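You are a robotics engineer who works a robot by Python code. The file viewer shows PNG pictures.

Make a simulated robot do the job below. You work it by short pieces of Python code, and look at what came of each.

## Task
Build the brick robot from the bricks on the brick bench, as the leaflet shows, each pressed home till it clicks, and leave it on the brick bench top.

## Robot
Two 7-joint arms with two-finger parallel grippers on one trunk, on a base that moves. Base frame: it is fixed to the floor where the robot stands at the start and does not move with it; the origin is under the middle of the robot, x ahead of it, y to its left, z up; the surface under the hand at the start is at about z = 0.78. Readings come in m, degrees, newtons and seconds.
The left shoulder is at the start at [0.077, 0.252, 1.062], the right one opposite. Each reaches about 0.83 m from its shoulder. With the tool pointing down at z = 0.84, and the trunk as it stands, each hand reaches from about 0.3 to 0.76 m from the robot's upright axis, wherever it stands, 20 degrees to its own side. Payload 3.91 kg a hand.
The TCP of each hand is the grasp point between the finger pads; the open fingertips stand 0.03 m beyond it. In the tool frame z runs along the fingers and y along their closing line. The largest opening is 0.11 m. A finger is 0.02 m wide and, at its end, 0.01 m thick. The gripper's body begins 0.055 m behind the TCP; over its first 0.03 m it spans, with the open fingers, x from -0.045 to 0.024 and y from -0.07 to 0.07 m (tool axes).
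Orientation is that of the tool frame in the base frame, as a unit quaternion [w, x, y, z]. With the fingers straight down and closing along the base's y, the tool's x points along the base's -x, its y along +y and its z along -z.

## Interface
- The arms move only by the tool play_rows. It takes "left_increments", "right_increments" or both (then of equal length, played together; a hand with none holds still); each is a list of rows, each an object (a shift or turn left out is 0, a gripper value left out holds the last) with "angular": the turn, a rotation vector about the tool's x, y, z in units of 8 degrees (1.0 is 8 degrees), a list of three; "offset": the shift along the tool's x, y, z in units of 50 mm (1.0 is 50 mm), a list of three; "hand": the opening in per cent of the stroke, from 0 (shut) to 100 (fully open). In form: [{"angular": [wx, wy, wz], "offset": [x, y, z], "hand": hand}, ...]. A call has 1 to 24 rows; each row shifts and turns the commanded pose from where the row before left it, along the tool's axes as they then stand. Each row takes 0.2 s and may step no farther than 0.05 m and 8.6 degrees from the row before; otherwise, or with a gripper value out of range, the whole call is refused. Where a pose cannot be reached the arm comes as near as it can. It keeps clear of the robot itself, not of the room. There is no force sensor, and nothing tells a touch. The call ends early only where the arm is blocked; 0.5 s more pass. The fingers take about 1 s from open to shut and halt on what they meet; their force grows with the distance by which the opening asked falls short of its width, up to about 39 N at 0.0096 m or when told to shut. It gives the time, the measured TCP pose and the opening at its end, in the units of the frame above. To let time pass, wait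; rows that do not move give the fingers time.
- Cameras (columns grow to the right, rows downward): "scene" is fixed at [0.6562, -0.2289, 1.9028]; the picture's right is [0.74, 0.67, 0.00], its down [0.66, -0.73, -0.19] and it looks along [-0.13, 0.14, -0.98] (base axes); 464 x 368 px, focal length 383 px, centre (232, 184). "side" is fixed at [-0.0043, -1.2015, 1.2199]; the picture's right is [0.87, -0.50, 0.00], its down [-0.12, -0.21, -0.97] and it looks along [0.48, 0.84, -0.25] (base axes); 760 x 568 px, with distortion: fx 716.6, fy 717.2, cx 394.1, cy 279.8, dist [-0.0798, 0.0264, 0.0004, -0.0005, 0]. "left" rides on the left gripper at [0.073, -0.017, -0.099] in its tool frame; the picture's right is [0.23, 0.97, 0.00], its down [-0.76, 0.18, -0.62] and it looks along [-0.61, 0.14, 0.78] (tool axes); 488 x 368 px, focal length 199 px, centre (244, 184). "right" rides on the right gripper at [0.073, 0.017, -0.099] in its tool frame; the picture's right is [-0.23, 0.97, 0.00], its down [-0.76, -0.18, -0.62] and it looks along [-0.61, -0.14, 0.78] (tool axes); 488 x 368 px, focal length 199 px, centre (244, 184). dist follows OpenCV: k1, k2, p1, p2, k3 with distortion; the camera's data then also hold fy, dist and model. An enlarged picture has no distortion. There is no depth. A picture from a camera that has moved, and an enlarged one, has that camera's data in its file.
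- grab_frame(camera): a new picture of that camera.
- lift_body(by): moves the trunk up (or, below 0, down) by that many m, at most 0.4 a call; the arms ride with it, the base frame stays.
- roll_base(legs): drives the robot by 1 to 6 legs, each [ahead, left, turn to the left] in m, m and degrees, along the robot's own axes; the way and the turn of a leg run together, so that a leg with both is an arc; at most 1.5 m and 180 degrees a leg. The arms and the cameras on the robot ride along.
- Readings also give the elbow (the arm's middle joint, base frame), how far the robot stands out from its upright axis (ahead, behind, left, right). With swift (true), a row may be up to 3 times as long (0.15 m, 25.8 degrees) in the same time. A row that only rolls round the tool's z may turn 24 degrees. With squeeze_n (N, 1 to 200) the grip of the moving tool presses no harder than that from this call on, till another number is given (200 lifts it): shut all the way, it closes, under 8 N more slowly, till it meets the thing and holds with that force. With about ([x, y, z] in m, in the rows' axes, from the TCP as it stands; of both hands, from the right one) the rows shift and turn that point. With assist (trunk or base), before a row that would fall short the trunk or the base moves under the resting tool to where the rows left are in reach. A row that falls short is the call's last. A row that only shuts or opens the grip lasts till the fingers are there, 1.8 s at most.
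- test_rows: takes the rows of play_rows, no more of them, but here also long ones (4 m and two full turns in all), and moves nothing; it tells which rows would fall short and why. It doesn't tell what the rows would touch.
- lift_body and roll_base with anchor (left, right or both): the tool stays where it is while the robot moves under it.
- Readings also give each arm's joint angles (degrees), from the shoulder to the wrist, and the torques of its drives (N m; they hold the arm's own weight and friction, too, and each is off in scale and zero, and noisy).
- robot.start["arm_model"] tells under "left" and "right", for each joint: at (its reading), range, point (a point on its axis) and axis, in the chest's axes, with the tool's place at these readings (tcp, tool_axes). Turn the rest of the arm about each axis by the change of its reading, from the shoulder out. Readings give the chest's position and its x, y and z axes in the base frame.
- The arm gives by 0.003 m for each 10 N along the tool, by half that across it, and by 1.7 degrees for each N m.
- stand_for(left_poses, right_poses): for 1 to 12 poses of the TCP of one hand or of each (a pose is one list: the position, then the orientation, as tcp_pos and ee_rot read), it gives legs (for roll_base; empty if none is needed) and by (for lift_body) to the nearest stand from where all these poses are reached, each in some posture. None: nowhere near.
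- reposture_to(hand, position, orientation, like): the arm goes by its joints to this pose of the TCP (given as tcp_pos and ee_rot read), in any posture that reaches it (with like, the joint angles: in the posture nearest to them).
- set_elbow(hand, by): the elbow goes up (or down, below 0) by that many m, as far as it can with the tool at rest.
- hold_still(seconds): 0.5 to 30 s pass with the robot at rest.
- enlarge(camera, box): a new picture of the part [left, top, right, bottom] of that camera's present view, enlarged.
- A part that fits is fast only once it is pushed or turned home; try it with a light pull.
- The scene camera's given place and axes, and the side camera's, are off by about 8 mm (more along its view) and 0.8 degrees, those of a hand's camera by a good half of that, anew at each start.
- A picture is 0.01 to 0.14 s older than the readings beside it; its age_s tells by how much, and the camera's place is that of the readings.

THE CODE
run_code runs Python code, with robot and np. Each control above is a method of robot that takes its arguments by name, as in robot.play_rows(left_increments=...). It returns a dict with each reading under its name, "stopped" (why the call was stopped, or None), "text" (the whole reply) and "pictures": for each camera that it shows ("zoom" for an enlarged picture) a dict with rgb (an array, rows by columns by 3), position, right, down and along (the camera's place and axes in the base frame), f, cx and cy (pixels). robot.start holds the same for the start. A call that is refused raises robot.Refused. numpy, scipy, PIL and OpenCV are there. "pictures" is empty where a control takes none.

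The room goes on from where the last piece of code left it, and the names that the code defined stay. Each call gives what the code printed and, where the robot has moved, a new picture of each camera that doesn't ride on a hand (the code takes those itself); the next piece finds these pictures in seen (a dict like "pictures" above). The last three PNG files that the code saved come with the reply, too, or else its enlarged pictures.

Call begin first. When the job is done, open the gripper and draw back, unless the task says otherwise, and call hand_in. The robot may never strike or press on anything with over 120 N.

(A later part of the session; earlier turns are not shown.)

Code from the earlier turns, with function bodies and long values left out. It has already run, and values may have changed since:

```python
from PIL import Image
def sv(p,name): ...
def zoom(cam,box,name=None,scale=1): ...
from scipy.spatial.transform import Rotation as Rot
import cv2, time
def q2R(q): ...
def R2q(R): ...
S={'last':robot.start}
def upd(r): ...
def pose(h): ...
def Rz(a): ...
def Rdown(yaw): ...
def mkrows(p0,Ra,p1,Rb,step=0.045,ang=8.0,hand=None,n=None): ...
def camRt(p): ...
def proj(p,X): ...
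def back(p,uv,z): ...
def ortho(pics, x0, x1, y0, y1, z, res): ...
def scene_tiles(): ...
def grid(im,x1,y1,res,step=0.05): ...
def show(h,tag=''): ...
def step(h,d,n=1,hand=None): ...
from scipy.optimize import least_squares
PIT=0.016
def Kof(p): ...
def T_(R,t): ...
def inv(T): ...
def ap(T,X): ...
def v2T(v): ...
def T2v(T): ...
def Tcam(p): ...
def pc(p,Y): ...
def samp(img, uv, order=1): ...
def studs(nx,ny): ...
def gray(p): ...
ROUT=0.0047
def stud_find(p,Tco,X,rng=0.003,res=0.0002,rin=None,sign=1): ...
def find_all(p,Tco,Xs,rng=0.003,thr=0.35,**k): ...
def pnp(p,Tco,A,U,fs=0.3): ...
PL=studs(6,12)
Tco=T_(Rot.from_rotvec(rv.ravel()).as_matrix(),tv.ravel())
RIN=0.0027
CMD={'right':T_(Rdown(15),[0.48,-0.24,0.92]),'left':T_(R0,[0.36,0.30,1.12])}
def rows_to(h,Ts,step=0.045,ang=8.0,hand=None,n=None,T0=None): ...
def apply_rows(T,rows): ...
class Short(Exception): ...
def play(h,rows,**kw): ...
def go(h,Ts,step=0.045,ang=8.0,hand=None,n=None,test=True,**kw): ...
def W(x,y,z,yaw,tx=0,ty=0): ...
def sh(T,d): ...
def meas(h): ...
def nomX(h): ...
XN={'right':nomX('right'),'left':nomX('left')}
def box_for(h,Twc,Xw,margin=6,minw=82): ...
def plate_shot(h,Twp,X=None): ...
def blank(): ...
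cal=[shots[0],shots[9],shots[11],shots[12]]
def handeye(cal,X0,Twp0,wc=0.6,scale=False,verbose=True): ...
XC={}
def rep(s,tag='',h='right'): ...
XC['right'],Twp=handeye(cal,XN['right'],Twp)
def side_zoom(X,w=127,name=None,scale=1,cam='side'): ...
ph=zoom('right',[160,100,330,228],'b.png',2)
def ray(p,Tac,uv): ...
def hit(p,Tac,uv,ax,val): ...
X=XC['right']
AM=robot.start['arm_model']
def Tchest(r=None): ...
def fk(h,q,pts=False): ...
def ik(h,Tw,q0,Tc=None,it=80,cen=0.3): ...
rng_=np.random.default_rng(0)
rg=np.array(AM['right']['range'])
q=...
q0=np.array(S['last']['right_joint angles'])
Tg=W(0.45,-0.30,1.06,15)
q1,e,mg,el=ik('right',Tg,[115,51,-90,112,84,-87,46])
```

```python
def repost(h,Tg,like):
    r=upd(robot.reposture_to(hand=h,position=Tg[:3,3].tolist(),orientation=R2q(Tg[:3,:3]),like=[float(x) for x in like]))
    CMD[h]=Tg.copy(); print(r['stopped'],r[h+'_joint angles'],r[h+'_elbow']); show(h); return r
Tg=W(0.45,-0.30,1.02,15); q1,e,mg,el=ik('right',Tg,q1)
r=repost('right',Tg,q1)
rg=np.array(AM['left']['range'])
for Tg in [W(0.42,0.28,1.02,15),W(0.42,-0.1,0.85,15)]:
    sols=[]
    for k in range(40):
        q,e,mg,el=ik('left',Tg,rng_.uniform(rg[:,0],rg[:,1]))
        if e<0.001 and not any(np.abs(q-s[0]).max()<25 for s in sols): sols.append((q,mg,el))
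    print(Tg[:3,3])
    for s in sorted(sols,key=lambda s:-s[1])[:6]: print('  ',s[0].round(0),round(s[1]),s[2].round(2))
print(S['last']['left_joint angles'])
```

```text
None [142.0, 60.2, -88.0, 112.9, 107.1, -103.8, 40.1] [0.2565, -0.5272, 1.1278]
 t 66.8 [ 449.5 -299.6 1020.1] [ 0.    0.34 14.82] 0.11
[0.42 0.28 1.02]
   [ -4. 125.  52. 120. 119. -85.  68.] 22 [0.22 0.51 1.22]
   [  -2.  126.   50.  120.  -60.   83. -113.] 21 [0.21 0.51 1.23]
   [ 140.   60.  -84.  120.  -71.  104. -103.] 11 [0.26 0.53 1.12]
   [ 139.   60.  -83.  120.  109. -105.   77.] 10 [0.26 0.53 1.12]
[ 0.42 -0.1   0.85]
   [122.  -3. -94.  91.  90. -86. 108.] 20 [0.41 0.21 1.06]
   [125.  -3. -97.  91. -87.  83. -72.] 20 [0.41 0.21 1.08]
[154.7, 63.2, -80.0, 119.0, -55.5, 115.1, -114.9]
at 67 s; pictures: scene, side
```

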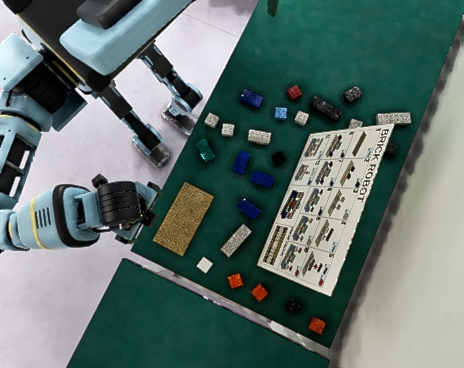

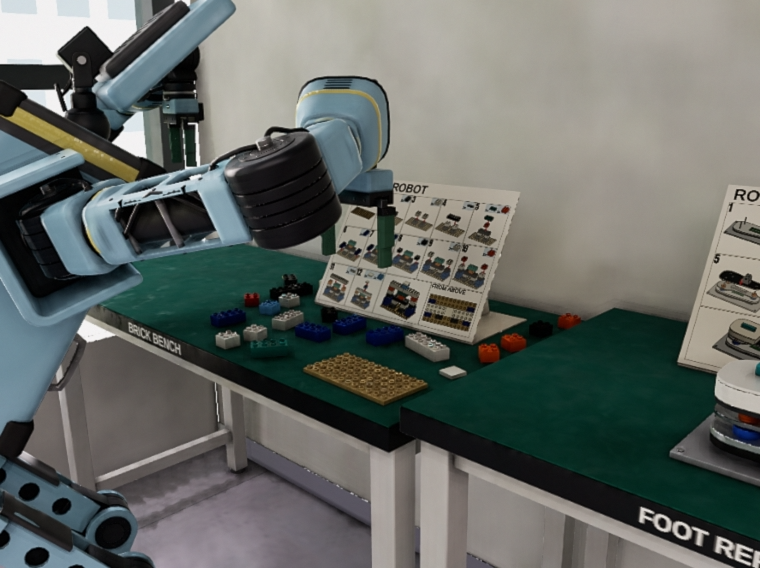

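```python
def tri(obs):
    A=np.zeros((3,3));b=np.zeros(3)
    for p,uv in obs:
        o,d=ray(p,Tcam(p),uv); d/=np.linalg.norm(d); M=np.eye(3)-np.outer(d,d); A+=M;b+=M@o
    return np.linalg.solve(A,b)
LEAF=np.array([tri([(seen['scene'],a),(seen['side'],b)]) for a,b in [((392,124),(359,178)),((331,296),(521,192)),((258,263),(471,343)),((310,134),(315,302))]])
print(LEAF)
HB=17.3
def uv2w(u,v): return (Rz(HB)@np.array([u,v,0]))[:2]
def w2uv(x,y): return (Rz(-HB)@np.array([x,y,0]))[:2]
print([w2uv(*p[:2]) for p in LEAF], back(seen['side'],np.array([527,320.]),0.78))
def Tbase():
    x,y,hd=S['last']['robot x, y, heading']; return T_(Rz(hd),[x,y,0])
def roll(legs):
    B0=Tbase(); r=upd(robot.roll_base(legs=[[float(x) for x in l] for l in legs])); B1=Tbase()
    for h in CMD: CMD[h]=B1@inv(B0)@CMD[h]
    print('base',r['stopped'],r['robot x, y, heading'],w2uv(*B1[:2,3]),r['stands out'])
    for h in CMD: print(h,'meas-cmd',(meas(h)[:3,3]-CMD[h][:3,3])*1e3,np.degrees(Rot.from_matrix(meas(h)[:3,:3]@CMD[h][:3,:3].T).as_rotvec()))
    return r
go('left',W(0.40,0.28,1.05,0))
x,y=uv2w(0.02,-0.20); b=Tbase()[:3,3]
r=roll([[x-b[0],y-b[1],0],[0,0,HB]])
```

```text
[[ 0.7344  0.2496  1.0429]
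 [ 0.8732 -0.1494  1.0453]
 [ 0.7283 -0.1954  0.7848]
 [ 0.5933  0.1999  0.785 ]]
[array([0.7754, 0.0199]), array([ 0.7893, -0.4023]), array([ 0.6373, -0.4032]), array([0.6259, 0.0145])] [ 0.9251 -0.1309  0.78  ]
base None [0.0796, -0.1882, 17.2] [ 0.02   -0.2034] [0.502, 0.311, 0.598, 0.594]
right meas-cmd [-1.706   1.7257 -0.1   ] [-0.1419  0.0783 -0.1518]
left meas-cmd [-3.2314  2.5496 -1.9   ] [0.     0.     0.1617]
at 71 s; pictures: scene, side
```

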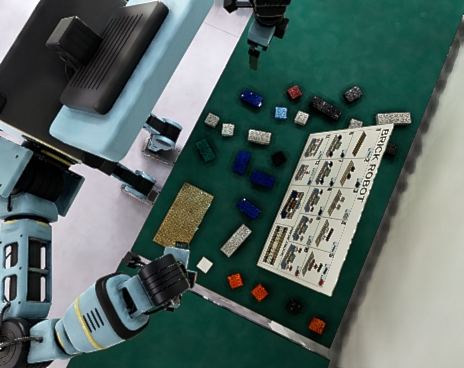

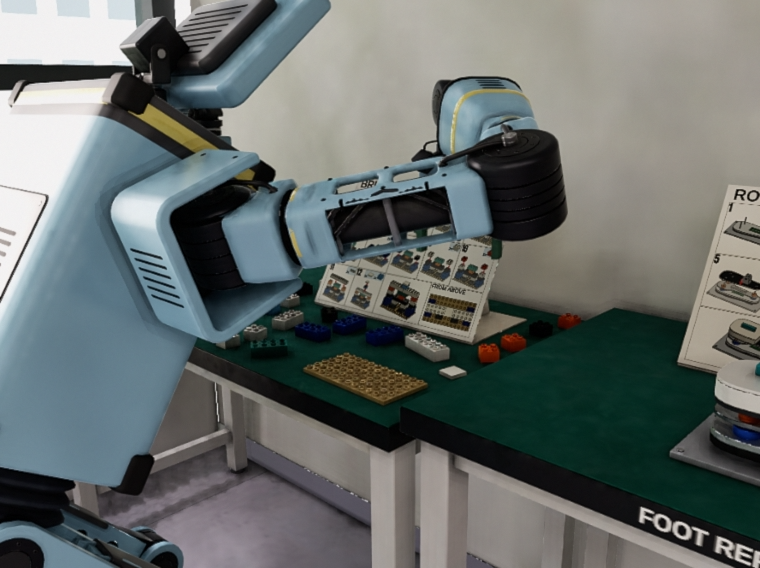

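```python
def WU(u,v,z,yaw=0,tx=0,ty=0):
    x,y=uv2w(u,v); return W(x,y,z,HB+yaw,tx,ty)
CMD['left'][:3,3]+=np.array([-0.002,0.002,-0.002])
go('right',WU(0.36,-0.68,1.02,0))
go('left',[WU(0.38,-0.2,1.0,0),W(0.47,-0.22,0.93,15)])
upd(robot.hold_still(seconds=0.5)); print(S['last']['left_joint angles'],(meas('left')[:3,3]-CMD['left'][:3,3])*1e3)
XC['left']=XN['left'].copy()
pl=shot(ap(Twp,PL),'left',25,'a.png')
Tco=inv(pl['T'])@Twp
print(pc(pl,ap(Tco,PL[[0,11,71,60]]))*2)
```

```text
[137.6, -10.2, -94.0, 91.6, -74.9, 82.9, -81.9] [-1.9  2.5 -1.6]
Traceback (most recent call last):
  File "code18", line 9, in <module>
    pl=shot(ap(Twp,PL),'left',25,'a.png')
       ^^^^
NameError: name 'shot' is not defined
at 76 s; pictures: scene, side
```

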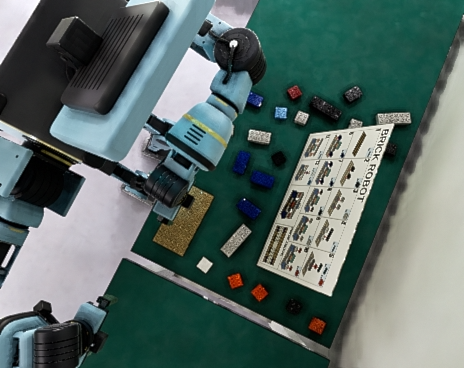

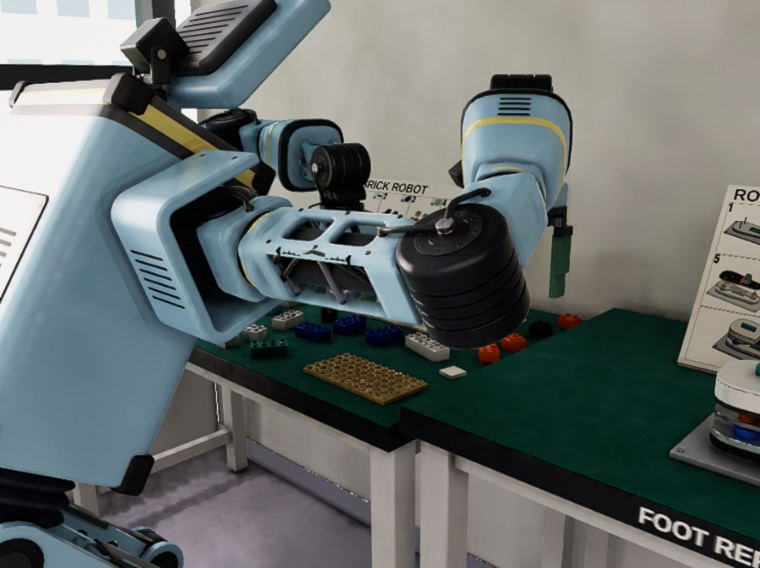

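```python
def Twc(h='right'): return CMD[h]@XC[h]
def shot(Xw,h='right',margin=6,name=None,scale=2,minw=82):
    T=Twc(h); p=zoom(h,box_for(h,T,np.array(Xw),margin,minw),name,scale); p['T']=T; p['h']=h; return p
def cube(c,a,b=None,z0=0.78,z1=0.805):
    b=b or a; return np.array([[c[0]+i*a,c[1]+j*b,z] for i in(-1,1) for j in(-1,1) for z in(z0,z1)])
CMD['left'][:3,3]+=np.array([-0.0015,0.0018,-0.001])
pl=shot(ap(Twp,PL),'left',25,'a.png')
Tco=inv(pl['T'])@Twp
print(pc(pl,ap(Tco,PL[[0,11,71,60]]))*2)
```

```text
[[114.443  132.8311]
 [860.5878 329.0965]
 [755.6343 603.1825]
 [145.2223 473.9088]]
at 76 s; pictures: a.png
```

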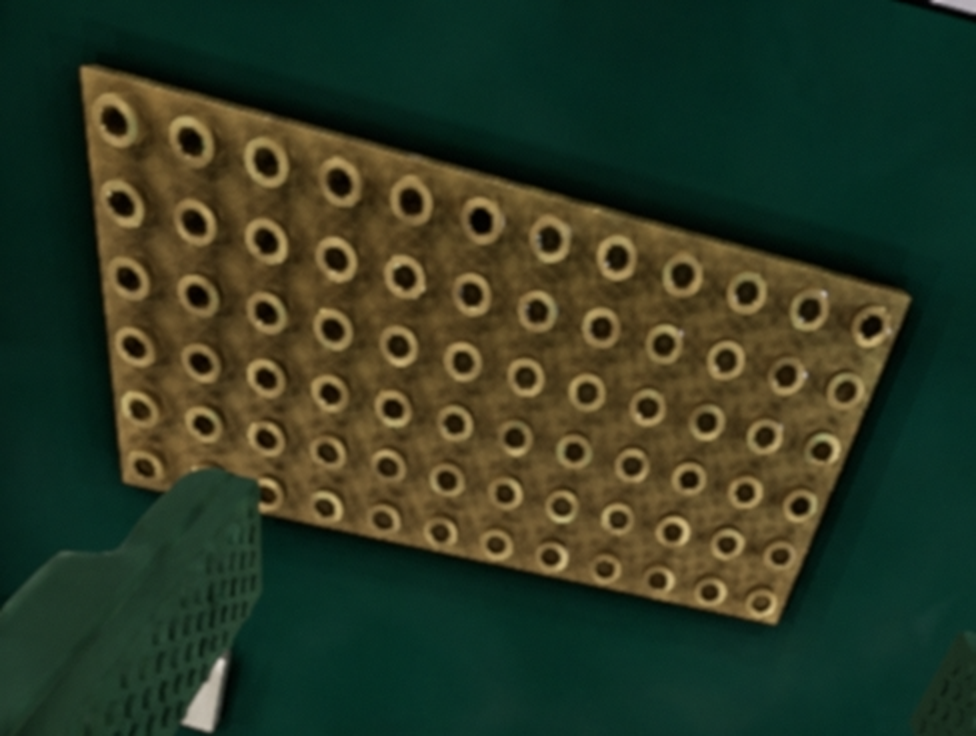

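```python
calL=[]; TwpL=Twp.copy()
posesL=[W(0.47,-0.22,0.93,15),W(0.47,-0.22,0.92,15,0,-12),W(0.47,-0.22,0.92,35),W(0.47,-0.22,0.92,15,15,0),W(0.47,-0.24,0.92,15,-15,0),W(0.46,-0.23,0.91,15,0,18),W(0.47,-0.23,0.92,60),W(0.48,-0.23,0.93,105),W(0.48,-0.23,0.89,105),W(0.48,-0.23,0.92,105,0,-15),W(0.48,-0.23,0.92,105,15,0),W(0.49,-0.23,0.93,150),W(0.49,-0.23,0.93,195),W(0.49,-0.23,0.93,195,15,0),W(0.47,-0.23,0.92,60),W(0.47,-0.23,0.92,-30),W(0.48,-0.23,0.92,-60),W(0.47,-0.23,0.89,15)]
blank()
for Tg in posesL:
    try: go('left',Tg)
    except Short as e: 
        if str(e)!='reach': break
        continue
    upd(robot.hold_still(seconds=0.5))
    s=plate_shot('left',TwpL,XC['left']); s['h']='left'; rep(s,str(S['last']['left_joint angles'][1]),'left'); calL.append(s)
    if len(calL)>=2: XC['left'],TwpL=handeye(calL,XN['left'],TwpL,verbose=False)
XC['left'],TwpL=handeye(calL,XN['left'],TwpL)
print(np.mean([(s['meas'][:3,3]-s['cmd'][:3,3])*1e3 for s in calL],0),np.mean([(s['meas'][:3,3]-s['cmd'][:3,3])*1e3 for s in cal],0))
```

```text
-10.6 70 0.09 vis-cmd [ 1.21 -0.11 -2.59] [-0.22 -0.51  0.3 ] meas-cmd [ 0.5  0.8 -0.7] [-0.11 -0.01  0.17]
-11.5 72 0.08 vis-cmd [ 1.77 -0.06 -1.72] [-0.04 -0.41  0.26] meas-cmd [ 1.3 -0.5  1.7] [ 0.16 -0.02  0.04]
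-10.5 70 0.09 vis-cmd [ 2.24 -0.13 -0.93] [ 0.31 -0.97 -0.37] meas-cmd [1.1 0.8 0.1] [-0.11 -0.03  0.17]
-2.4 72 0.09 vis-cmd [ 2.14 -1.42 -0.3 ] [-0.04 -0.7  -0.01] meas-cmd [0.6 1.1 0.9] [-0.09  0.15  0.27]
left hand would fall short: row 1 (row 1: the arm would meet the robot's body; short by 0.01 m and 15.0 degrees; no clear posture reaches the last pose from here; it does with the base -0.071 m ahead and -0.071 to the left; it does with the tool turned by [-14.0, -4.0, 0.0] degrees about the base axes; with assist the robot looks for a place from which the rows are in reach)
-12.1 63 0.10 vis-cmd [ 1.2  -0.6   2.15] [ 0.05 -0.38  0.24] meas-cmd [ 0.5 -0.3  0.8] [ 0.08 -0.11  0.12]
-12.3 66 0.10 vis-cmd [ 1.94 -0.3   2.61] [ 0.28 -0.1   0.28] meas-cmd [ 1.2 -0.7  1. ] [-0.   0.   0.1]
-12.8 62 0.08 vis-cmd [0.6  0.12 2.66] [-0.07 -0.13  0.24] meas-cmd [ 0.3 -1.2  0.8] [-0.16 -0.02  0.11]
-12.6 58 0.08 vis-cmd [1.32 0.11 2.62] [ 0.02 -0.1   0.22] meas-cmd [1.6 0.3 1.2] [-0.16 -0.02  0.11]
left hand would fall short: row 1 (row 1: the arm would meet the robot's body; short by 0.027 m and 14.0 degrees; no clear posture reaches the last pose from here; it does with the base -0.071 m ahead and -0.071 to the left; it does with the tool turned by [-14.0, -4.0, 0.0] degrees about the base axes; with assist the robot looks for a place from which the rows are in reach)
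-14.0 63 0.09 vis-cmd [ 0.56 -0.79  2.26] [ 0.11 -0.21  0.17] meas-cmd [0.8 0.  0.9] [-0.15 -0.1  -0.1 ]
-15.3 68 0.09 vis-cmd [-4.56 -0.76 -4.31] [  5.65  -7.29 -26.54] meas-cmd [-4.6 -0.5 -4.9] [  5.49  -7.22 -26.73]
-15.4 72 0.07 vis-cmd [-4.02 -0.22 -5.02] [  5.96  -7.09 -26.06] meas-cmd [-4.9 -0.2 -6.1] [  5.73  -7.18 -26.34]
left hand would fall short: row 1 (row 1: the arm would meet the robot's body; short by 0.0 m and 16.0 degrees; no clear posture reaches the last pose from here; it does with the base -0.071 m ahead and -0.071 to the left; it does with the tool turned by [-15.0, 3.0, -2.0] degrees about the base axes; with assist the robot looks for a place from which the rows are in reach)
-12.0 68 0.09 vis-cmd [-1.18  8.79 -8.17] [  5.33  -7.42 -26.4 ] meas-cmd [-0.3  8.5 -7.6] [  5.31  -7.35 -26.49]
-12.0 67 0.09 vis-cmd [-2.66 10.28 -6.03] [  5.36  -7.23 -26.19] meas-cmd [-2.7  9.8 -6.5] [  5.57  -7.36 -26.21]
left hand would fall short: row 1 (row 1: joint 7 at its end (1 is at the shoulder); short by 0.002 m and 6.0 degrees; another posture of the arm reaches the last pose; with assist the robot looks for a place from which the rows are in reach)
-11.8 65 0.10 vis-cmd [ 3.73 11.81 -5.89] [  5.43  -7.04 -26.41] meas-cmd [ 2.9 12.  -7.8] [  5.6   -7.08 -26.46]
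X [ 73.7204 -16.4177 -93.8745] [-0.2653 -0.091  -0.2426] plate [ 486.5383 -246.8708  788.9717] [ 0.0154 -0.0229 14.6483] scale []
sd [0.2578 0.5402 0.7187 0.4522 1.5068 2.0057 0.1953 0.173  0.8805 0.4879 0.452  2.4604]
rms [1.6503 2.4021 2.0847 0.053  0.0539 0.0545]
[-0.1214  2.1357 -1.8714] [-0.3227 -0.5    -0.1273]
at 104 s; pictures: scene, side, z.png
```

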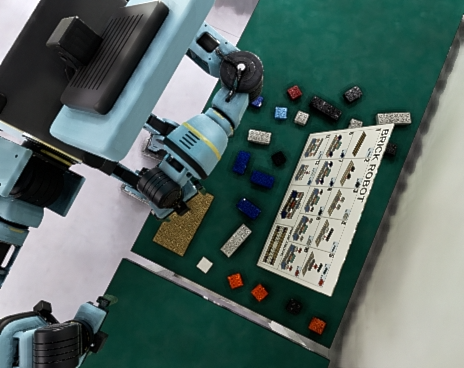

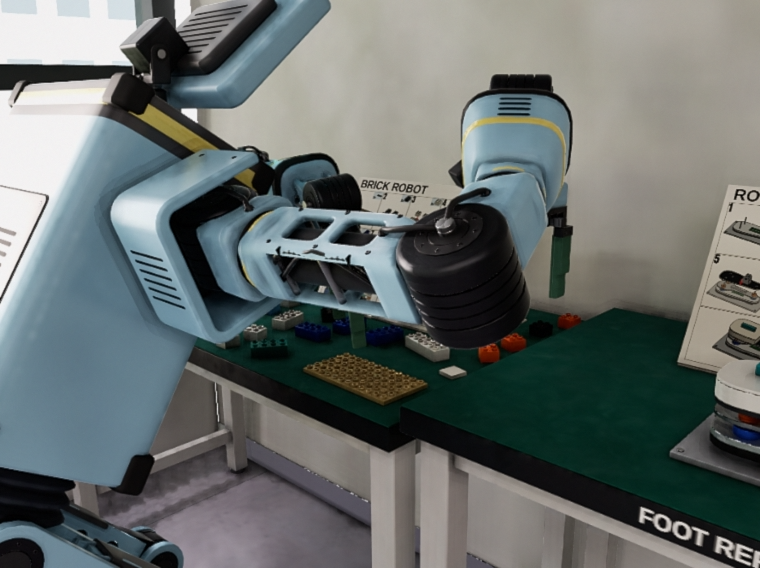

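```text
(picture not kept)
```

```python
def dev(h):
    M=meas(h); return (M[:3,3]-CMD[h][:3,3])*1e3,np.degrees(Rot.from_matrix(M[:3,:3]@CMD[h][:3,:3].T).as_rotvec())
def play(h,rows,contact=False,**kw):
    for i in range(0,len(rows),24):
        ch=rows[i:i+24]
        r=upd(robot.play_rows(**{h+'_increments':ch},**kw))
        CMD[h]=apply_rows(CMD[h],ch)
        dp,da=dev(h)
        bad=r['stopped'] or 'short' in r['text'] or 'blocked' in r['text']
        if bad or (not contact and (np.linalg.norm(dp)>6 or np.linalg.norm(da)>1.5)):
            print('OFF TRACK',r['stopped'],dp,da); print('\n'.join(l for l in r['text'].split('\n') if not l.startswith(('left_','right_','chest','trunk','stands','robot x'))))
            S['lost']=CMD[h].copy(); CMD[h]=meas(h); raise Short('off')
    return r
def go(h,Ts,step=0.045,ang=8.0,hand=None,n=None,test=True,**kw):
    if isinstance(Ts,np.ndarray): Ts=[Ts]
    rows=rows_to(h,Ts,step,ang,hand,n)
    if test:
        t=robot.test_rows(**{h+'_increments':rows if len(rows)<=24 else rows_to(h,Ts,0.15,25)})
        if 'every row is in reach' not in t['text']: print(t['text']); raise Short('reach')
    return play(h,rows,**kw)
for s in calL[9:]: s['cmd']=s['meas']
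for s in calL[:9]: s['cmd']=sh(s['cmd'],[0.001,0,0.0008])
XC['left'],TwpL=handeye(calL,XN['left'],TwpL,wc=0.4)
CMD['left']=meas('left')
go('left',[sh(CMD['left'],[0,0,0.08]),WU(0.42,0.10,1.0,0)])
repost('left',WU(0.42,0.12,1.0,0),S['last']['left_joint angles']); print(dev('left'))
```

```text
X [ 73.3024 -16.9311 -94.7746] [-0.2698 -0.152  -0.1587] plate [ 486.8337 -245.635   788.7784] [ 0.0326 -0.0257 14.5443] scale []
sd [0.2579 0.5401 0.7188 0.4522 1.5066 2.0057 0.1952 0.1728 0.8805 0.4879 0.452  2.4603]
rms [0.3186 0.4059 0.5073 0.0546 0.0497 0.0542]
None [134.2, 69.9, -78.6, 124.2, -73.4, 106.1, -123.2] [0.1225, 0.4033, 1.0965]
 t 107.6 [ 363.9  239.  1000.7] [ 0.   -0.12 17.02] 0.11
(array([-1.4146, -0.4687,  0.7   ]), array([ 0.0172, -0.1133, -0.2781]))
at 108 s; pictures: scene, side
```

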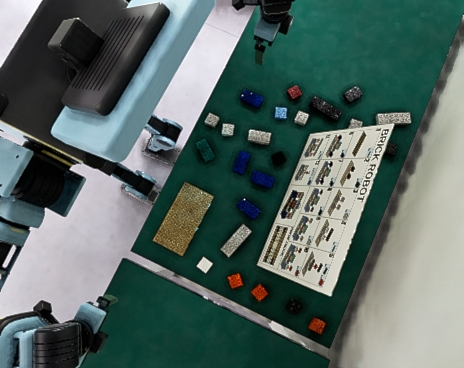

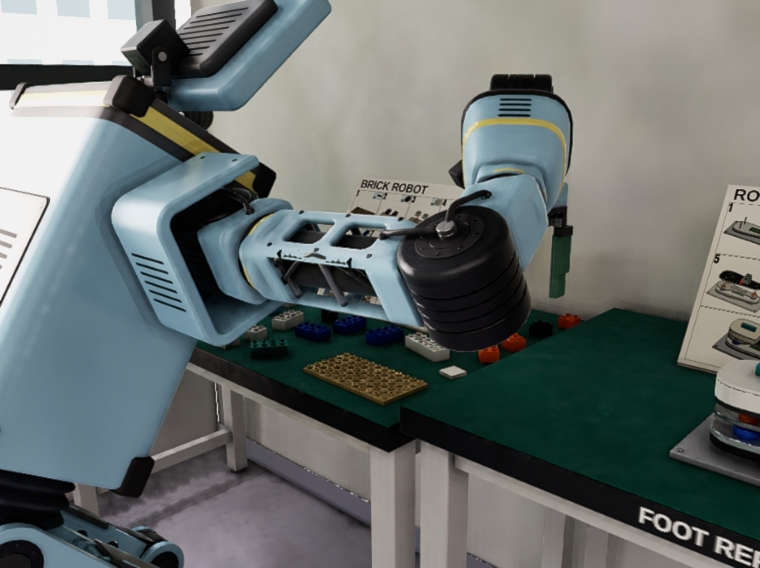

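```python
go('right',[WU(0.45,-0.45,0.98,0),W(0.62,-0.20,0.87,0)],hand=100); upd(robot.hold_still(seconds=0.5)); print(dev('right'))
pw=shot(cube([0.644,-0.193],0.02,0.052),name='a.png')
pt=shot(cube([0.622,-0.303],0.02,0.02,0.78,0.79),name='b.png')
ps=side_zoom([0.55,-0.30,0.79],127,'c.png',1.4)
```

```text
(array([-1. ,  1.7,  1.6]), array([ 0.1146,  0.2292, -0.1146]))
at 111 s; pictures: scene, side, a.png, b.png, c.png
```

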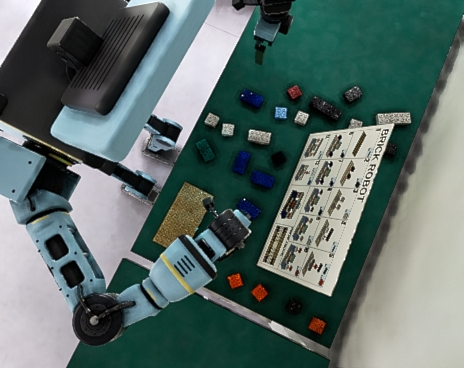

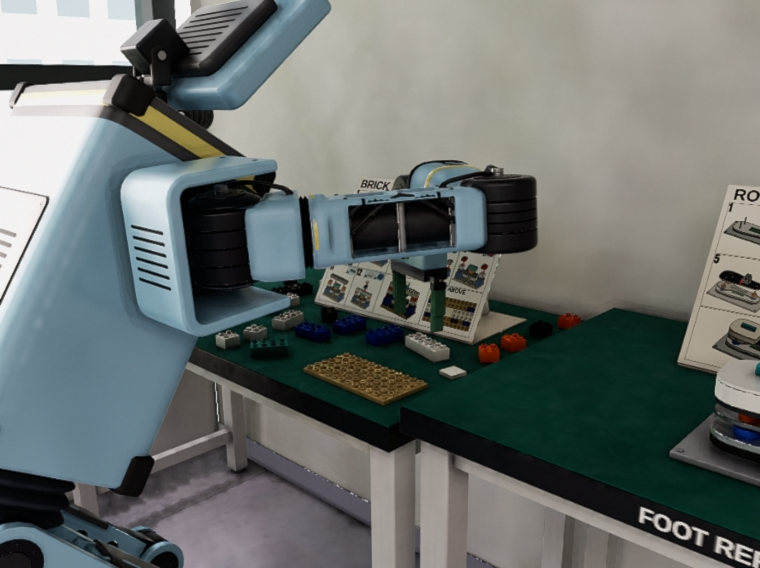

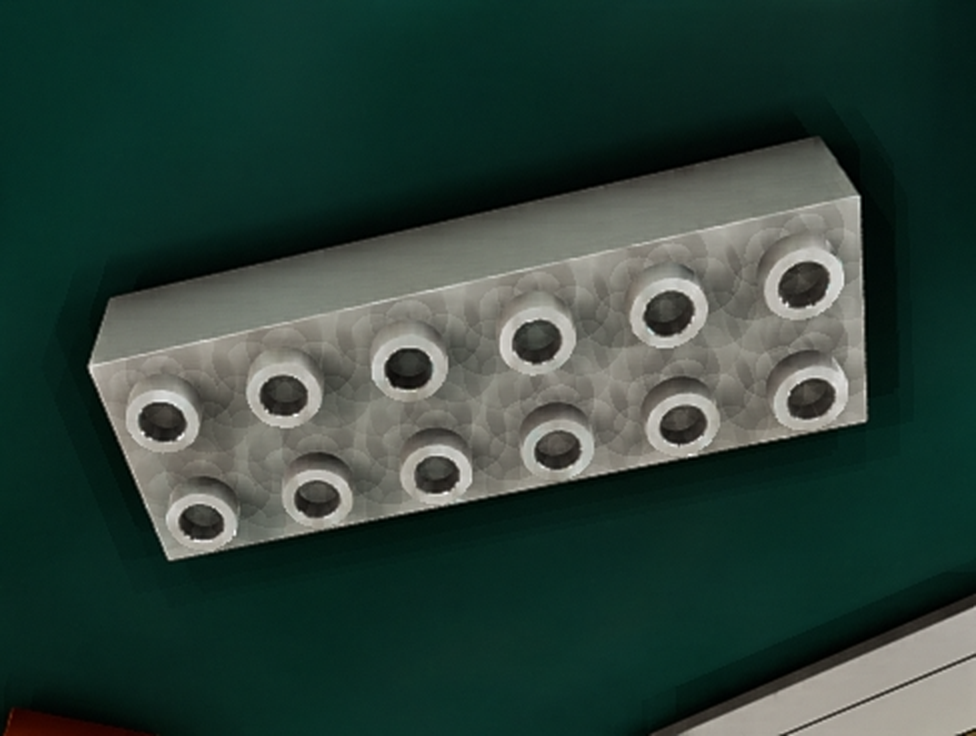

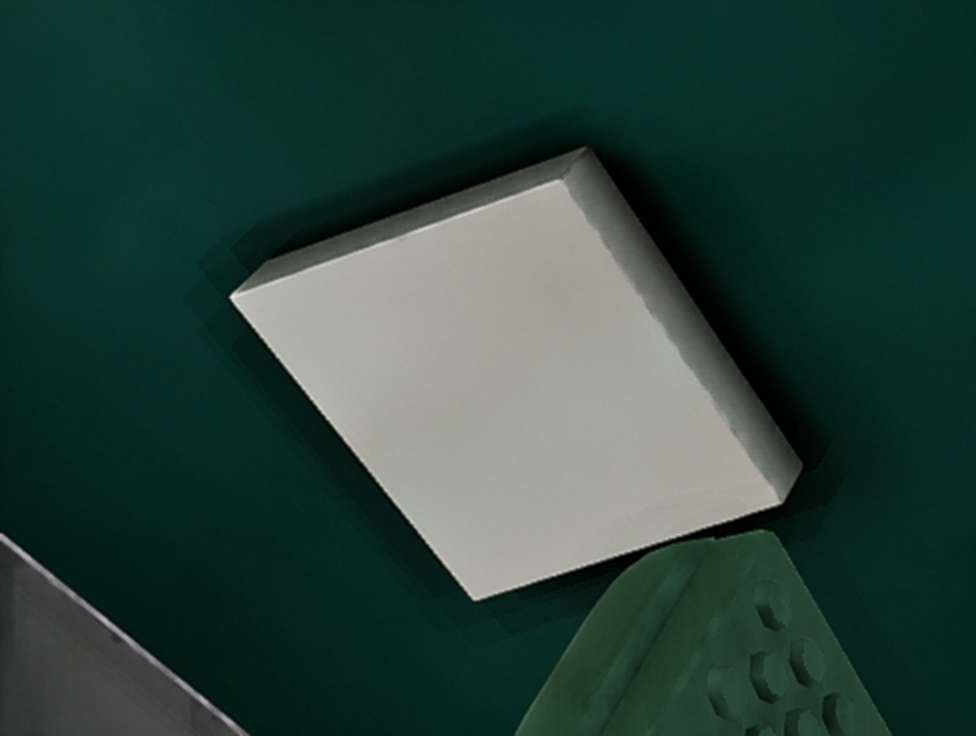

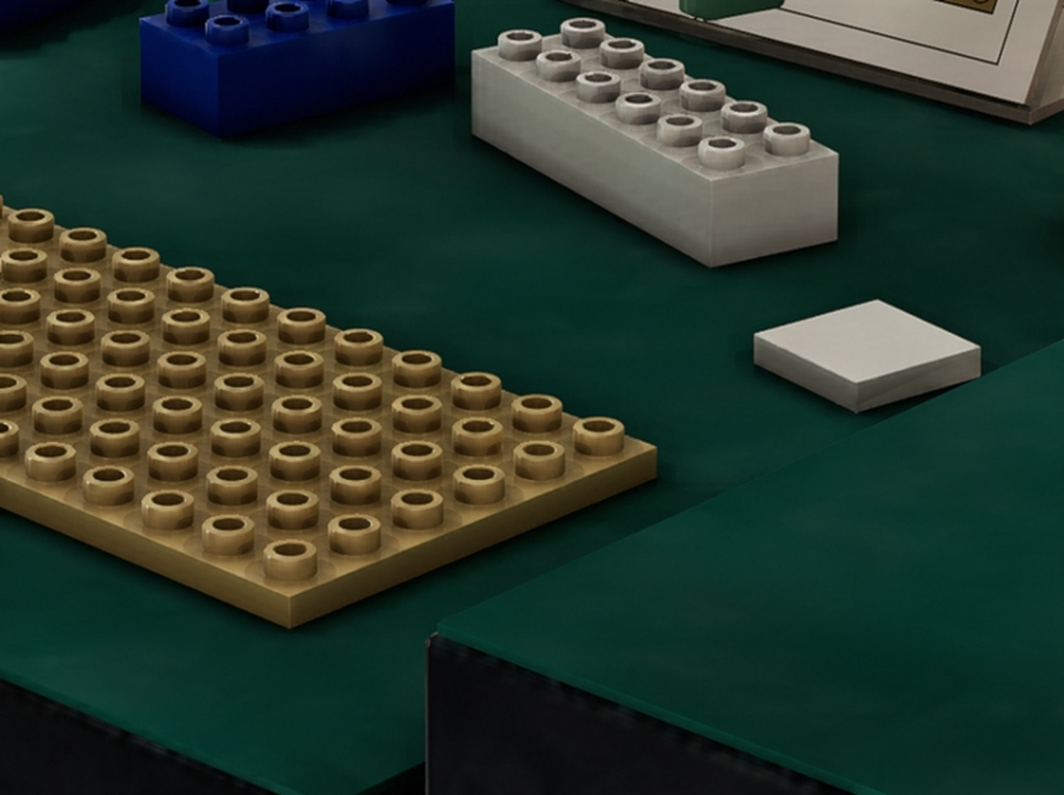

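```python
B26=studs(2,6)
A=np.array([[-.5,-2.5,0],[-.5,2.5,0],[.5,2.5,0],[.5,-2.5,0]])*PIT; U=np.array([[162,422],[804,283],[810,398],[201,522]])/2
Tco=inv(pw['T'])@T_(np.eye(3),[0.644,-0.193,0.803]); Tco,e=pnp(pw,Tco,A,U,5)
A,U,Sc=find_all(pw,Tco,B26,0.002); Tco,e=pnp(pw,Tco,A,U); print(len(A),e.std(),T2v(pw['T']@Tco))
uv=np.array([(91,368),(859,196),(867,421),(169,559),(110,298),(819,137)])/2
def mod(v): a,b,hs,h=v; return np.array([[-a,-b,-hs],[-a,b,-hs],[a,b,-hs],[a,-b,-hs],[-a,-b,-hs-h],[-a,b,-hs-h]])
s=least_squares(lambda v:(pc(pw,ap(Tco,mod(v)))-uv).ravel(),[.016,.048,.0045,.019],x_scale=.001); print(s.x*1e3,s.fun.round(1))
# tile
uv=np.array([(231,297),(563,180),(782,503),(474,600),(269,260),(587,147),(803,467)])/2
def modt(v):
    a=0.0159; h=v[4]; return ap(T_(Rz(v[3]*1000),v[:3]),np.array([[-a,-a,0],[-a,a,0],[a,a,0],[a,-a,0],[-a,-a,-h],[-a,a,-h],[a,a,-h]]))
s=least_squares(lambda v:(pc(pt,ap(inv(pt['T']),modt(v)))-uv).ravel(),[.62,-.3,.786,0,.0064],x_scale=.001); print(s.x*1e3,s.fun.round(1))
# side zoom scale: heights
for nm,X,dpx in [('brick',[0.628,-0.241,0.79],267-181),('tile',[0.606,-0.32,0.783],412-382),('plate',[0.465,-0.351,0.783],628-595)]:
    a=proj(ps,np.array([X,np.array(X)+[0,0,0.01]])); print(nm,dpx/1.4/abs(a[0,1]-a[1,1])*10)
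```

```text
12 0.07275034477821384 [ 0.6431 -0.1943  0.8008 -0.0013 -0.0058  0.0038]
[15.5362 47.6525  3.9493 19.2099] [-0.9 -0.4 -0.1  0.3 -0.3 -0.2 -0.1  0.3  0.7  0.3  0.  -0.1]
[ 624.8293 -306.4522  781.3557    5.2601    6.233 ] [ 0.1 -0.3 -0.8  0.3 -0.   0.1  0.2 -0.4 -1.   0.7  1.5  0.2 -0.  -0.7]
brick 18.607732710090087
tile 6.138400745952549
plate 6.253043557400378
at 111 s; pictures: none, as the robot has not moved
```

```python
ZT=0.780; HS=0.004; HBK=0.0192; HP=0.0064; ZS=ZT+HBK+HS
Tu=T_(Rz(-HB),[0,0,0])
def undist(uv):
    K=np.array([[716.6,0,394.1],[0,717.2,279.8],[0,0,1]]); n=cv2.undistortPoints(np.array([[uv]],float),K,np.array([-0.0798,0.0264,0.0004,-0.0005,0]))[0,0]
    return n*716.6+[394.1,279.8]
for uv in [(195,340),(170,400),(152,457),(140,490)]:
    print(uv,[hit(seen['side'],Tu@Tcam(seen['side']),undist(uv),1,v).round(3) for v in(-0.2-0.12,-0.2-0.18)])
def ringmap(I,res,sign=1):
    I=cv2.GaussianBlur(I,(0,0),0.0003/res)
    gx,gy=np.gradient(I); m=np.hypot(gx,gy); k=np.percentile(m,80)+1e-4
    gx=gx/(m+k); gy=gy/(m+k)
    t=int(round(0.0054/res)); b=np.arange(-t,t+1)*res; bx,by=np.meshgrid(b,b,indexing='ij'); rr=np.hypot(bx,by)+1e-9
    w=np.exp(-0.5*((rr-RIN)/0.0003)**2); w/=w.sum(); w2=np.exp(-0.5*((rr-ROUT)/0.0003)**2); w2/=w2.sum(); w=w-0.4*w2
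    return cv2.filter2D(gx.astype(np.float32),-1,(w*bx/rr).astype(np.float32))+cv2.filter2D(gy.astype(np.float32),-1,(w*by/rr).astype(np.float32))
def coarse(p,Tco,Xs,rng=0.012,dyaw=12,res=0.00025,ystep=1.0):
    ext=np.abs(Xs[:,:2]).max(0); L=np.hypot(*ext)
    hx=int((ext[0]+L*np.sin(np.radians(min(dyaw,90)))+rng+0.007)/res); hy=int((ext[1]+L*np.sin(np.radians(min(dyaw,90)))+rng+0.007)/res)
    gx,gy=np.meshgrid(np.arange(-hx,hx+1)*res,np.arange(-hy,hy+1)*res,indexing='ij')
    uv=pc(p,ap(Tco,np.stack([gx,gy,0*gx+Xs[0,2]],-1)))
    I=cv2.remap(gray(p),(uv[...,0]-0.5).astype(np.float32),(uv[...,1]-0.5).astype(np.float32),cv2.INTER_CUBIC,borderMode=cv2.BORDER_REPLICATE)
    M=cv2.dilate(ringmap(I,res),np.ones((3,3))); n=int(rng/res); best=(-9,)
    for a in np.arange(-dyaw,dyaw+1e-6,ystep):
        Q=np.round((Xs@Rz(a).T)[:,:2]/res).astype(int)+[hx,hy]
        acc=sum(M[i-n:i+n+1,j-n:j+n+1] for i,j in Q)/len(Q)
        i,j=np.unravel_index(acc.argmax(),acc.shape)
        if acc[i,j]>best[0]: best=(acc[i,j],a,(i-n)*res,(j-n)*res)
    return Tco@T_(Rz(best[1]),[best[2],best[3],0]),best
def fitdof(p,Tco,A,U,dof=(0,1,5),fs=0.4,prior=None):
    dof=list(dof)
    def T(v): w=np.zeros(6); w[dof]=v; return Tco@v2T(w)
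    def f(v):
        r=(pc(p,ap(T(v),A))-U).ravel()
        return r if prior is None else np.r_[r,0.15*v/np.array(prior)[dof]]
    s=least_squares(f,np.zeros(len(dof)),loss='soft_l1',f_scale=fs,x_scale=np.array([.001]*3+[.01]*3)[dof])
    return T(s.x),f(s.x)[:U.size].reshape(-1,2)
def draw(p,Tco,nx,ny,name=None,scale=1.5,Xs=None,h=HBK,im=None,col=(255,255,0)):
    if im is None:
        g=(255*(p['rgb']/255.)**p.get('gam',0.7)).astype(np.uint8); im=cv2.resize(g,None,fx=scale,fy=scale,interpolation=cv2.INTER_CUBIC)
    th=np.linspace(0,2*np.pi,13)[:-1]
    P=lambda X:pc(p,ap(Tco,X))*scale-0.5
    for X in (studs(nx,ny) if Xs is None else Xs):
        for q in P(X+np.stack([RIN*np.cos(th),RIN*np.sin(th),0*th],-1)): cv2.circle(im,(int(round(q[0])),int(round(q[1]))),0,col,-1)
    a=nx*PIT/2-0.00035;b=ny*PIT/2-0.00035
    for z in(-HS,-HS-h):
        for q in P(np.array([[-a,-b,z],[-a,b,z],[a,b,z],[a,-b,z]])): cv2.drawMarker(im,(int(round(q[0])),int(round(q[1]))),(255,0,255),cv2.MARKER_CROSS,7,1)
    if name: Image.fromarray(im).save(name)
    return im
def yawof(T): return np.degrees(np.arctan2(T[1,0],T[0,0]))
def corners(nx,ny,m=0,h=HBK): return np.array([[i*(nx*PIT/2+m),j*(ny*PIT/2+m),z] for i in(-1,1) for j in(-1,1) for z in(0,-HS-h)])
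# name: nx (2), ny (long), pose of stud-top centre
def BR(x,y,yaw,ny): return dict(ny=ny,T=T_(Rz(yaw),[x+0.008,y-0.005,ZS]))
def px(u,v): return (1.0-v*0.0007,0.45-u*0.0007)
def BP(a,b,ny):
    # a,b: ortho-map pixels of two ends of the brick's long centre line
    A=np.array(px(*a));B=np.array(px(*b)); d=B-A; c=(A+B)/2
    return BR(c[0],c[1],np.degrees(np.arctan2(d[1],d[0]))-90,ny)
BK=dict(
 foot1=BP((111,569),(64,560),3), foot2=BP((171,283),(188,324),3), hip=BP((213,557),(228,672),6),
 w1=BP((589,938),(594,960),2), w2=BP((572,861),(585,880),2), w3=BP((319,655),(326,677),2), w4=BP((186,461),(197,481),2),
 teal=BP((723,845),(702,912),4), b1=BP((617,739),(683,717),4), b2=BP((631,580),(654,645),4), b3=BP((774,540),(777,609),4), b4=BP((392,854),(410,922),4),
 k1=BP((531,610),(524,632),2), k2=BP((946,168),(950,190),2),
 o1=BP((1034,408),(1024,428),2), o2=BP((1000,304),(997,327),2), o3=BP((937,53),(943,75),2),
 s1=BP((850,525),(965,525),6), s2=BP((17,322),(97,408),6), lb=BP((360,737),(373,756),2),
 red=BP((260,753),(255,775),2), w24=BP((494,716),(529,776),4))
for k,b in BK.items(): print(k,w2uv(*b['T'][:2,3]).round(3),round(yawof(b['T'])-HB))
def locate(name,h='right',rng=0.012,dyaw=14,out='a.png',thr=0.3,p=None,freez=True):
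    b=BK[name]; Xs=studs(2,b['ny'])
    if p is None: p=shot(ap(b['T'],corners(2,b['ny'],rng*0.7)),h,3)
    Tco,best=coarse(p,inv(p['T'])@b['T'],Xs,rng,dyaw)
    for r_ in (0.002,0.001):
        A,U,Sc=find_all(p,Tco,Xs,r_,thr); Tco,e=fitdof(p,Tco,A,U,(0,1,2,5),prior=[1,1,0.002,1,1,1])
    Tw=p['T']@Tco; draw(p,Tco,2,b['ny'],out)
    print(name,'coarse %.2f'%best[0],'n',len(A),'sc %.2f'%Sc.min(),'e %.2f'%e.std(),'pos',Tw[:3,3]*1e3,'yaw %.2f'%yawof(Tw),'moved',(Tw[:3,3]-b['T'][:3,3])*1e3)
    b['T']=Tw.copy(); b['T'][2,3]=ZS; b['Tv']=Tw; b['p']=p
    return Tw
locate('s1',p=pw);
```

```text
(195, 340) [array([ 0.132, -0.32 ,  0.899]), array([ 0.096, -0.38 ,  0.923])]
(170, 400) [array([ 0.086, -0.32 ,  0.825]), array([ 0.054, -0.38 ,  0.854])]
(152, 457) [array([ 0.052, -0.32 ,  0.753]), array([ 0.022, -0.38 ,  0.787])]
(140, 490) [array([ 0.03 , -0.32 ,  0.712]), array([ 0.002, -0.38 ,  0.749])]
foot1 [0.699 0.184] -28
foot2 [0.855 0.068] 95
hip [0.638 0.106] 80
w1 [ 0.337 -0.073] 86
w2 [ 0.393 -0.08 ] 107
w3 [0.582 0.048] 90
w4 [0.74  0.095] 102
teal [ 0.359 -0.168] 55
b1 [ 0.473 -0.158] -179
b2 [ 0.552 -0.177] 92
b3 [ 0.549 -0.274] 75
b4 [0.418 0.042] 88
k1 [ 0.57  -0.098] 55
k2 [ 0.778 -0.471] 83
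o1 [ 0.601 -0.476] 46
o2 [ 0.676 -0.477] 65
o3 [ 0.856 -0.49 ] 88
s1 [ 0.555 -0.372] -197
s2 [0.839 0.163] 116
lb [0.52  0.036] 107
red [0.531 0.112] 60
w24 [ 0.49  -0.061] 103
s1 coarse 1.02 n 12 sc 0.77 e 0.10 pos [ 643.0377 -194.2763  800.8382] yaw -179.74 moved [ 2.5377 -4.0263 -2.3618]
at 111 s; pictures: a.png
```

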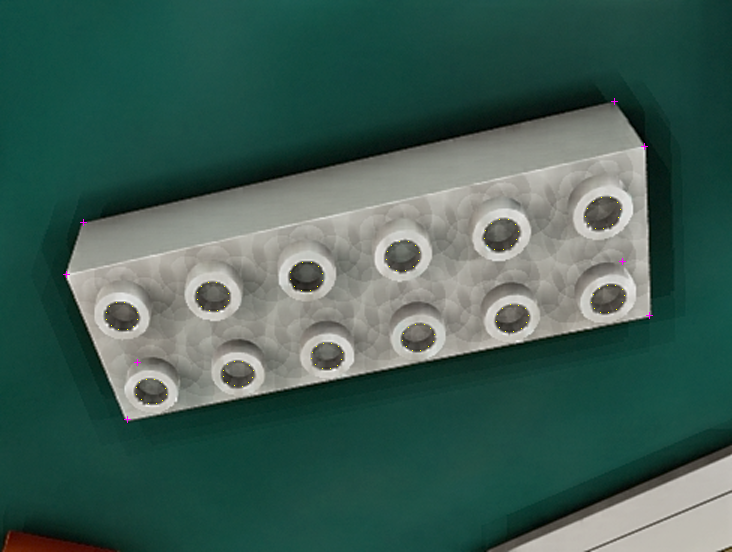

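```python
def base_to(u,v,hd=HB):
    x,y=uv2w(u,v); B=Tbase(); d=inv(B)@np.array([x,y,0,1]); 
    legs=[[d[0],d[1],0]]
    if abs(hd-yawof(B))>1: legs.append([0,0,hd-yawof(B)])
    return roll(legs)
go('right',[sh(CMD['right'],[0,0,0.06]),WU(0.39,-0.58,1.0,0)])
r=base_to(0.19,-0.12)
```

```text
base None [0.2148, -0.0591, 17.5] [ 0.1875 -0.1203] [0.45, 0.311, 0.625, 0.643]
right meas-cmd [-0.6346  1.8452  1.6   ] [ 0.1739  0.3748 -0.5781]
left meas-cmd [4.8286 0.8406 0.2   ] [ 0.      0.     -0.4648]
at 115 s; pictures: scene, side
```

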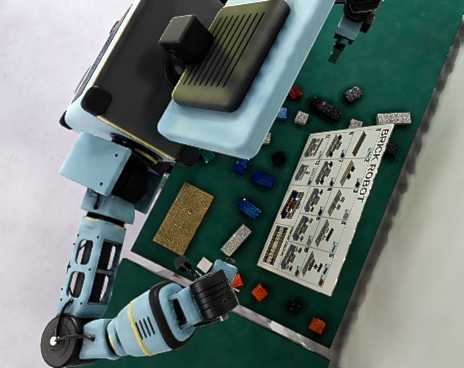

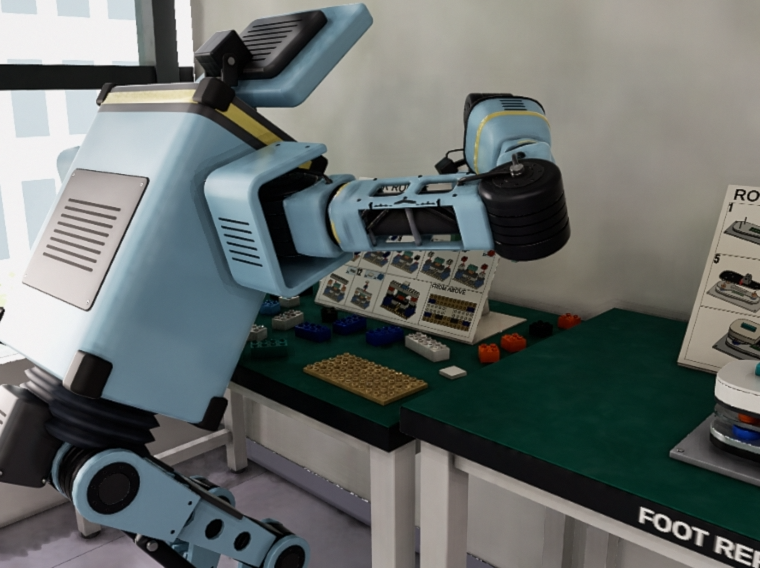

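```python
def sync(h,n=4):
    D=[];Y=[]
    for k in range(n):
        d=np.array([[3,3,3],[-3,-3,-3],[-3,3,3],[3,-3,-3]][k%4])*1e-3
        play(h,rows_to(h,[sh(CMD[h],d)],n=1)+[{'offset':[0,0,0]}],contact=True)
        a,b=dev(h); D.append(a);Y.append(b)
    D=np.mean(D,0);Y=np.mean(Y,0); CMD[h][:3,3]+=D*1e-3; CMD[h][:3,:3]=Rz(Y[2])@CMD[h][:3,:3]
    print('sync',h,D.round(1),Y.round(2))
sync('left');sync('right')
go('left',WU(0.72,0.22,0.93,-30)); upd(robot.hold_still(seconds=0.5)); print(dev('left'),S['last']['left_joint angles'])
p=zoom('left',[80,0,420,256],'a.png',2); p['T']=Twc('left'); pL=p
```

```text
sync left [ 4.4  0.6 -0.2] [ 0.04 -0.05 -0.52]
sync right [-0.2  2.1  1.3] [ 0.08  0.24 -0.61]
(array([ 0.9947, -1.2573, -0.3   ]), array([0.2404, 0.0885, 0.0702])) [123.2, 57.3, -82.0, 98.4, -88.2, 99.0, -168.7]
at 121 s; pictures: scene, side, a.png
```

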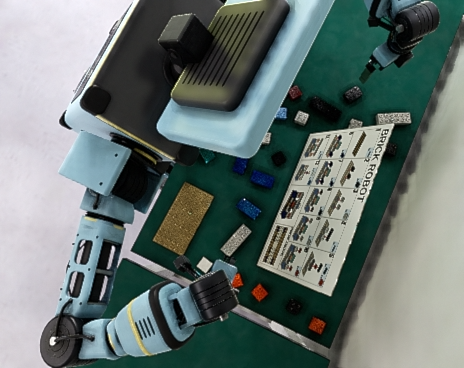

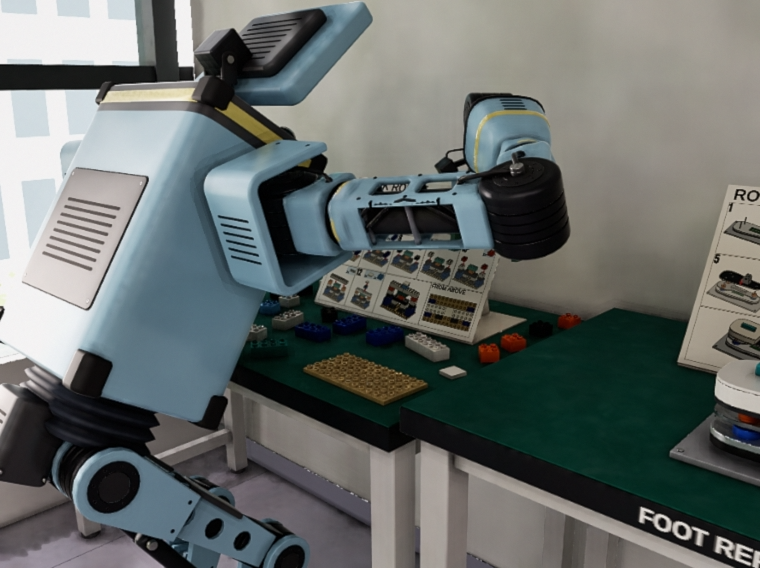

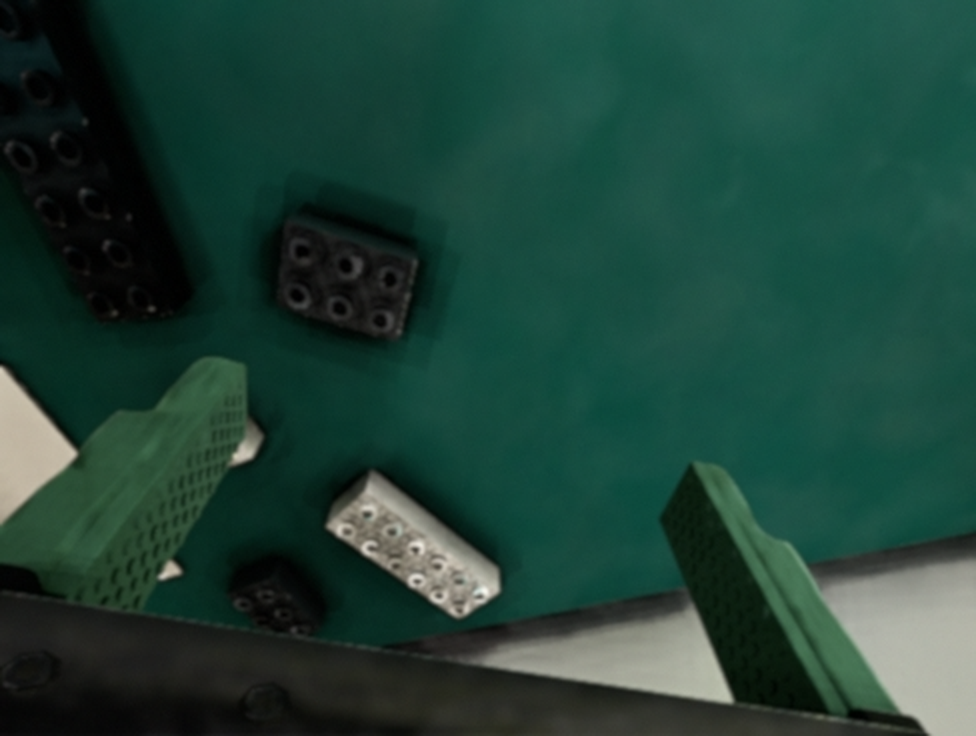

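```python
locate('foot1','left',out='a.png'); locate('s2','left',out='b.png');
print([w2uv(*back({**pL,'position':pL['T'][:3,3],'right':pL['T'][:3,0],'down':pL['T'][:3,1],'along':pL['T'][:3,2]},np.array(q)/2,0.78)[:2]) for q in [(400,643),(970,537)]])
go('left',WU(0.52,0.32,1.02,-10))
q=np.array(S['last']['left_joint angles']); q1=q+[0,0,0,0,180,-2*q[5],180]
print(q,q1)
for t in np.linspace(0,1,7):
    T,P,Ax=fk('left',q+(q1-q)*t,True); print(ap(Tu@Tchest(),T[:3,3]).round(2),end=' ')
```

```text
foot1 coarse 1.02 n 6 sc 0.87 e 0.08 pos [610.951  376.1176 801.4072] yaw -16.60 moved [-1.899  -7.6324 -1.7928]
s2 coarse 0.97 n 12 sc 0.71 e 0.14 pos [751.3001 396.4643 801.7769] yaw 134.57 moved [-1.1999 -8.6357 -1.4231]
[array([0.9149, 0.1125]), array([0.922 , 0.4484])]
[ 130.1   92.3  -68.2  125.7  -71.8  113.8 -152.7] [ 130.1   92.3  -68.2  125.7  108.2 -113.8   27.3]
[0.52 0.32 1.02] [0.55 0.18 1.08] [0.59 0.14 1.22] [0.66 0.22 1.29] [0.71 0.3  1.22] [0.66 0.33 1.08] [0.52 0.32 1.02]
at 122 s; pictures: scene, side, a.png, b.png
```

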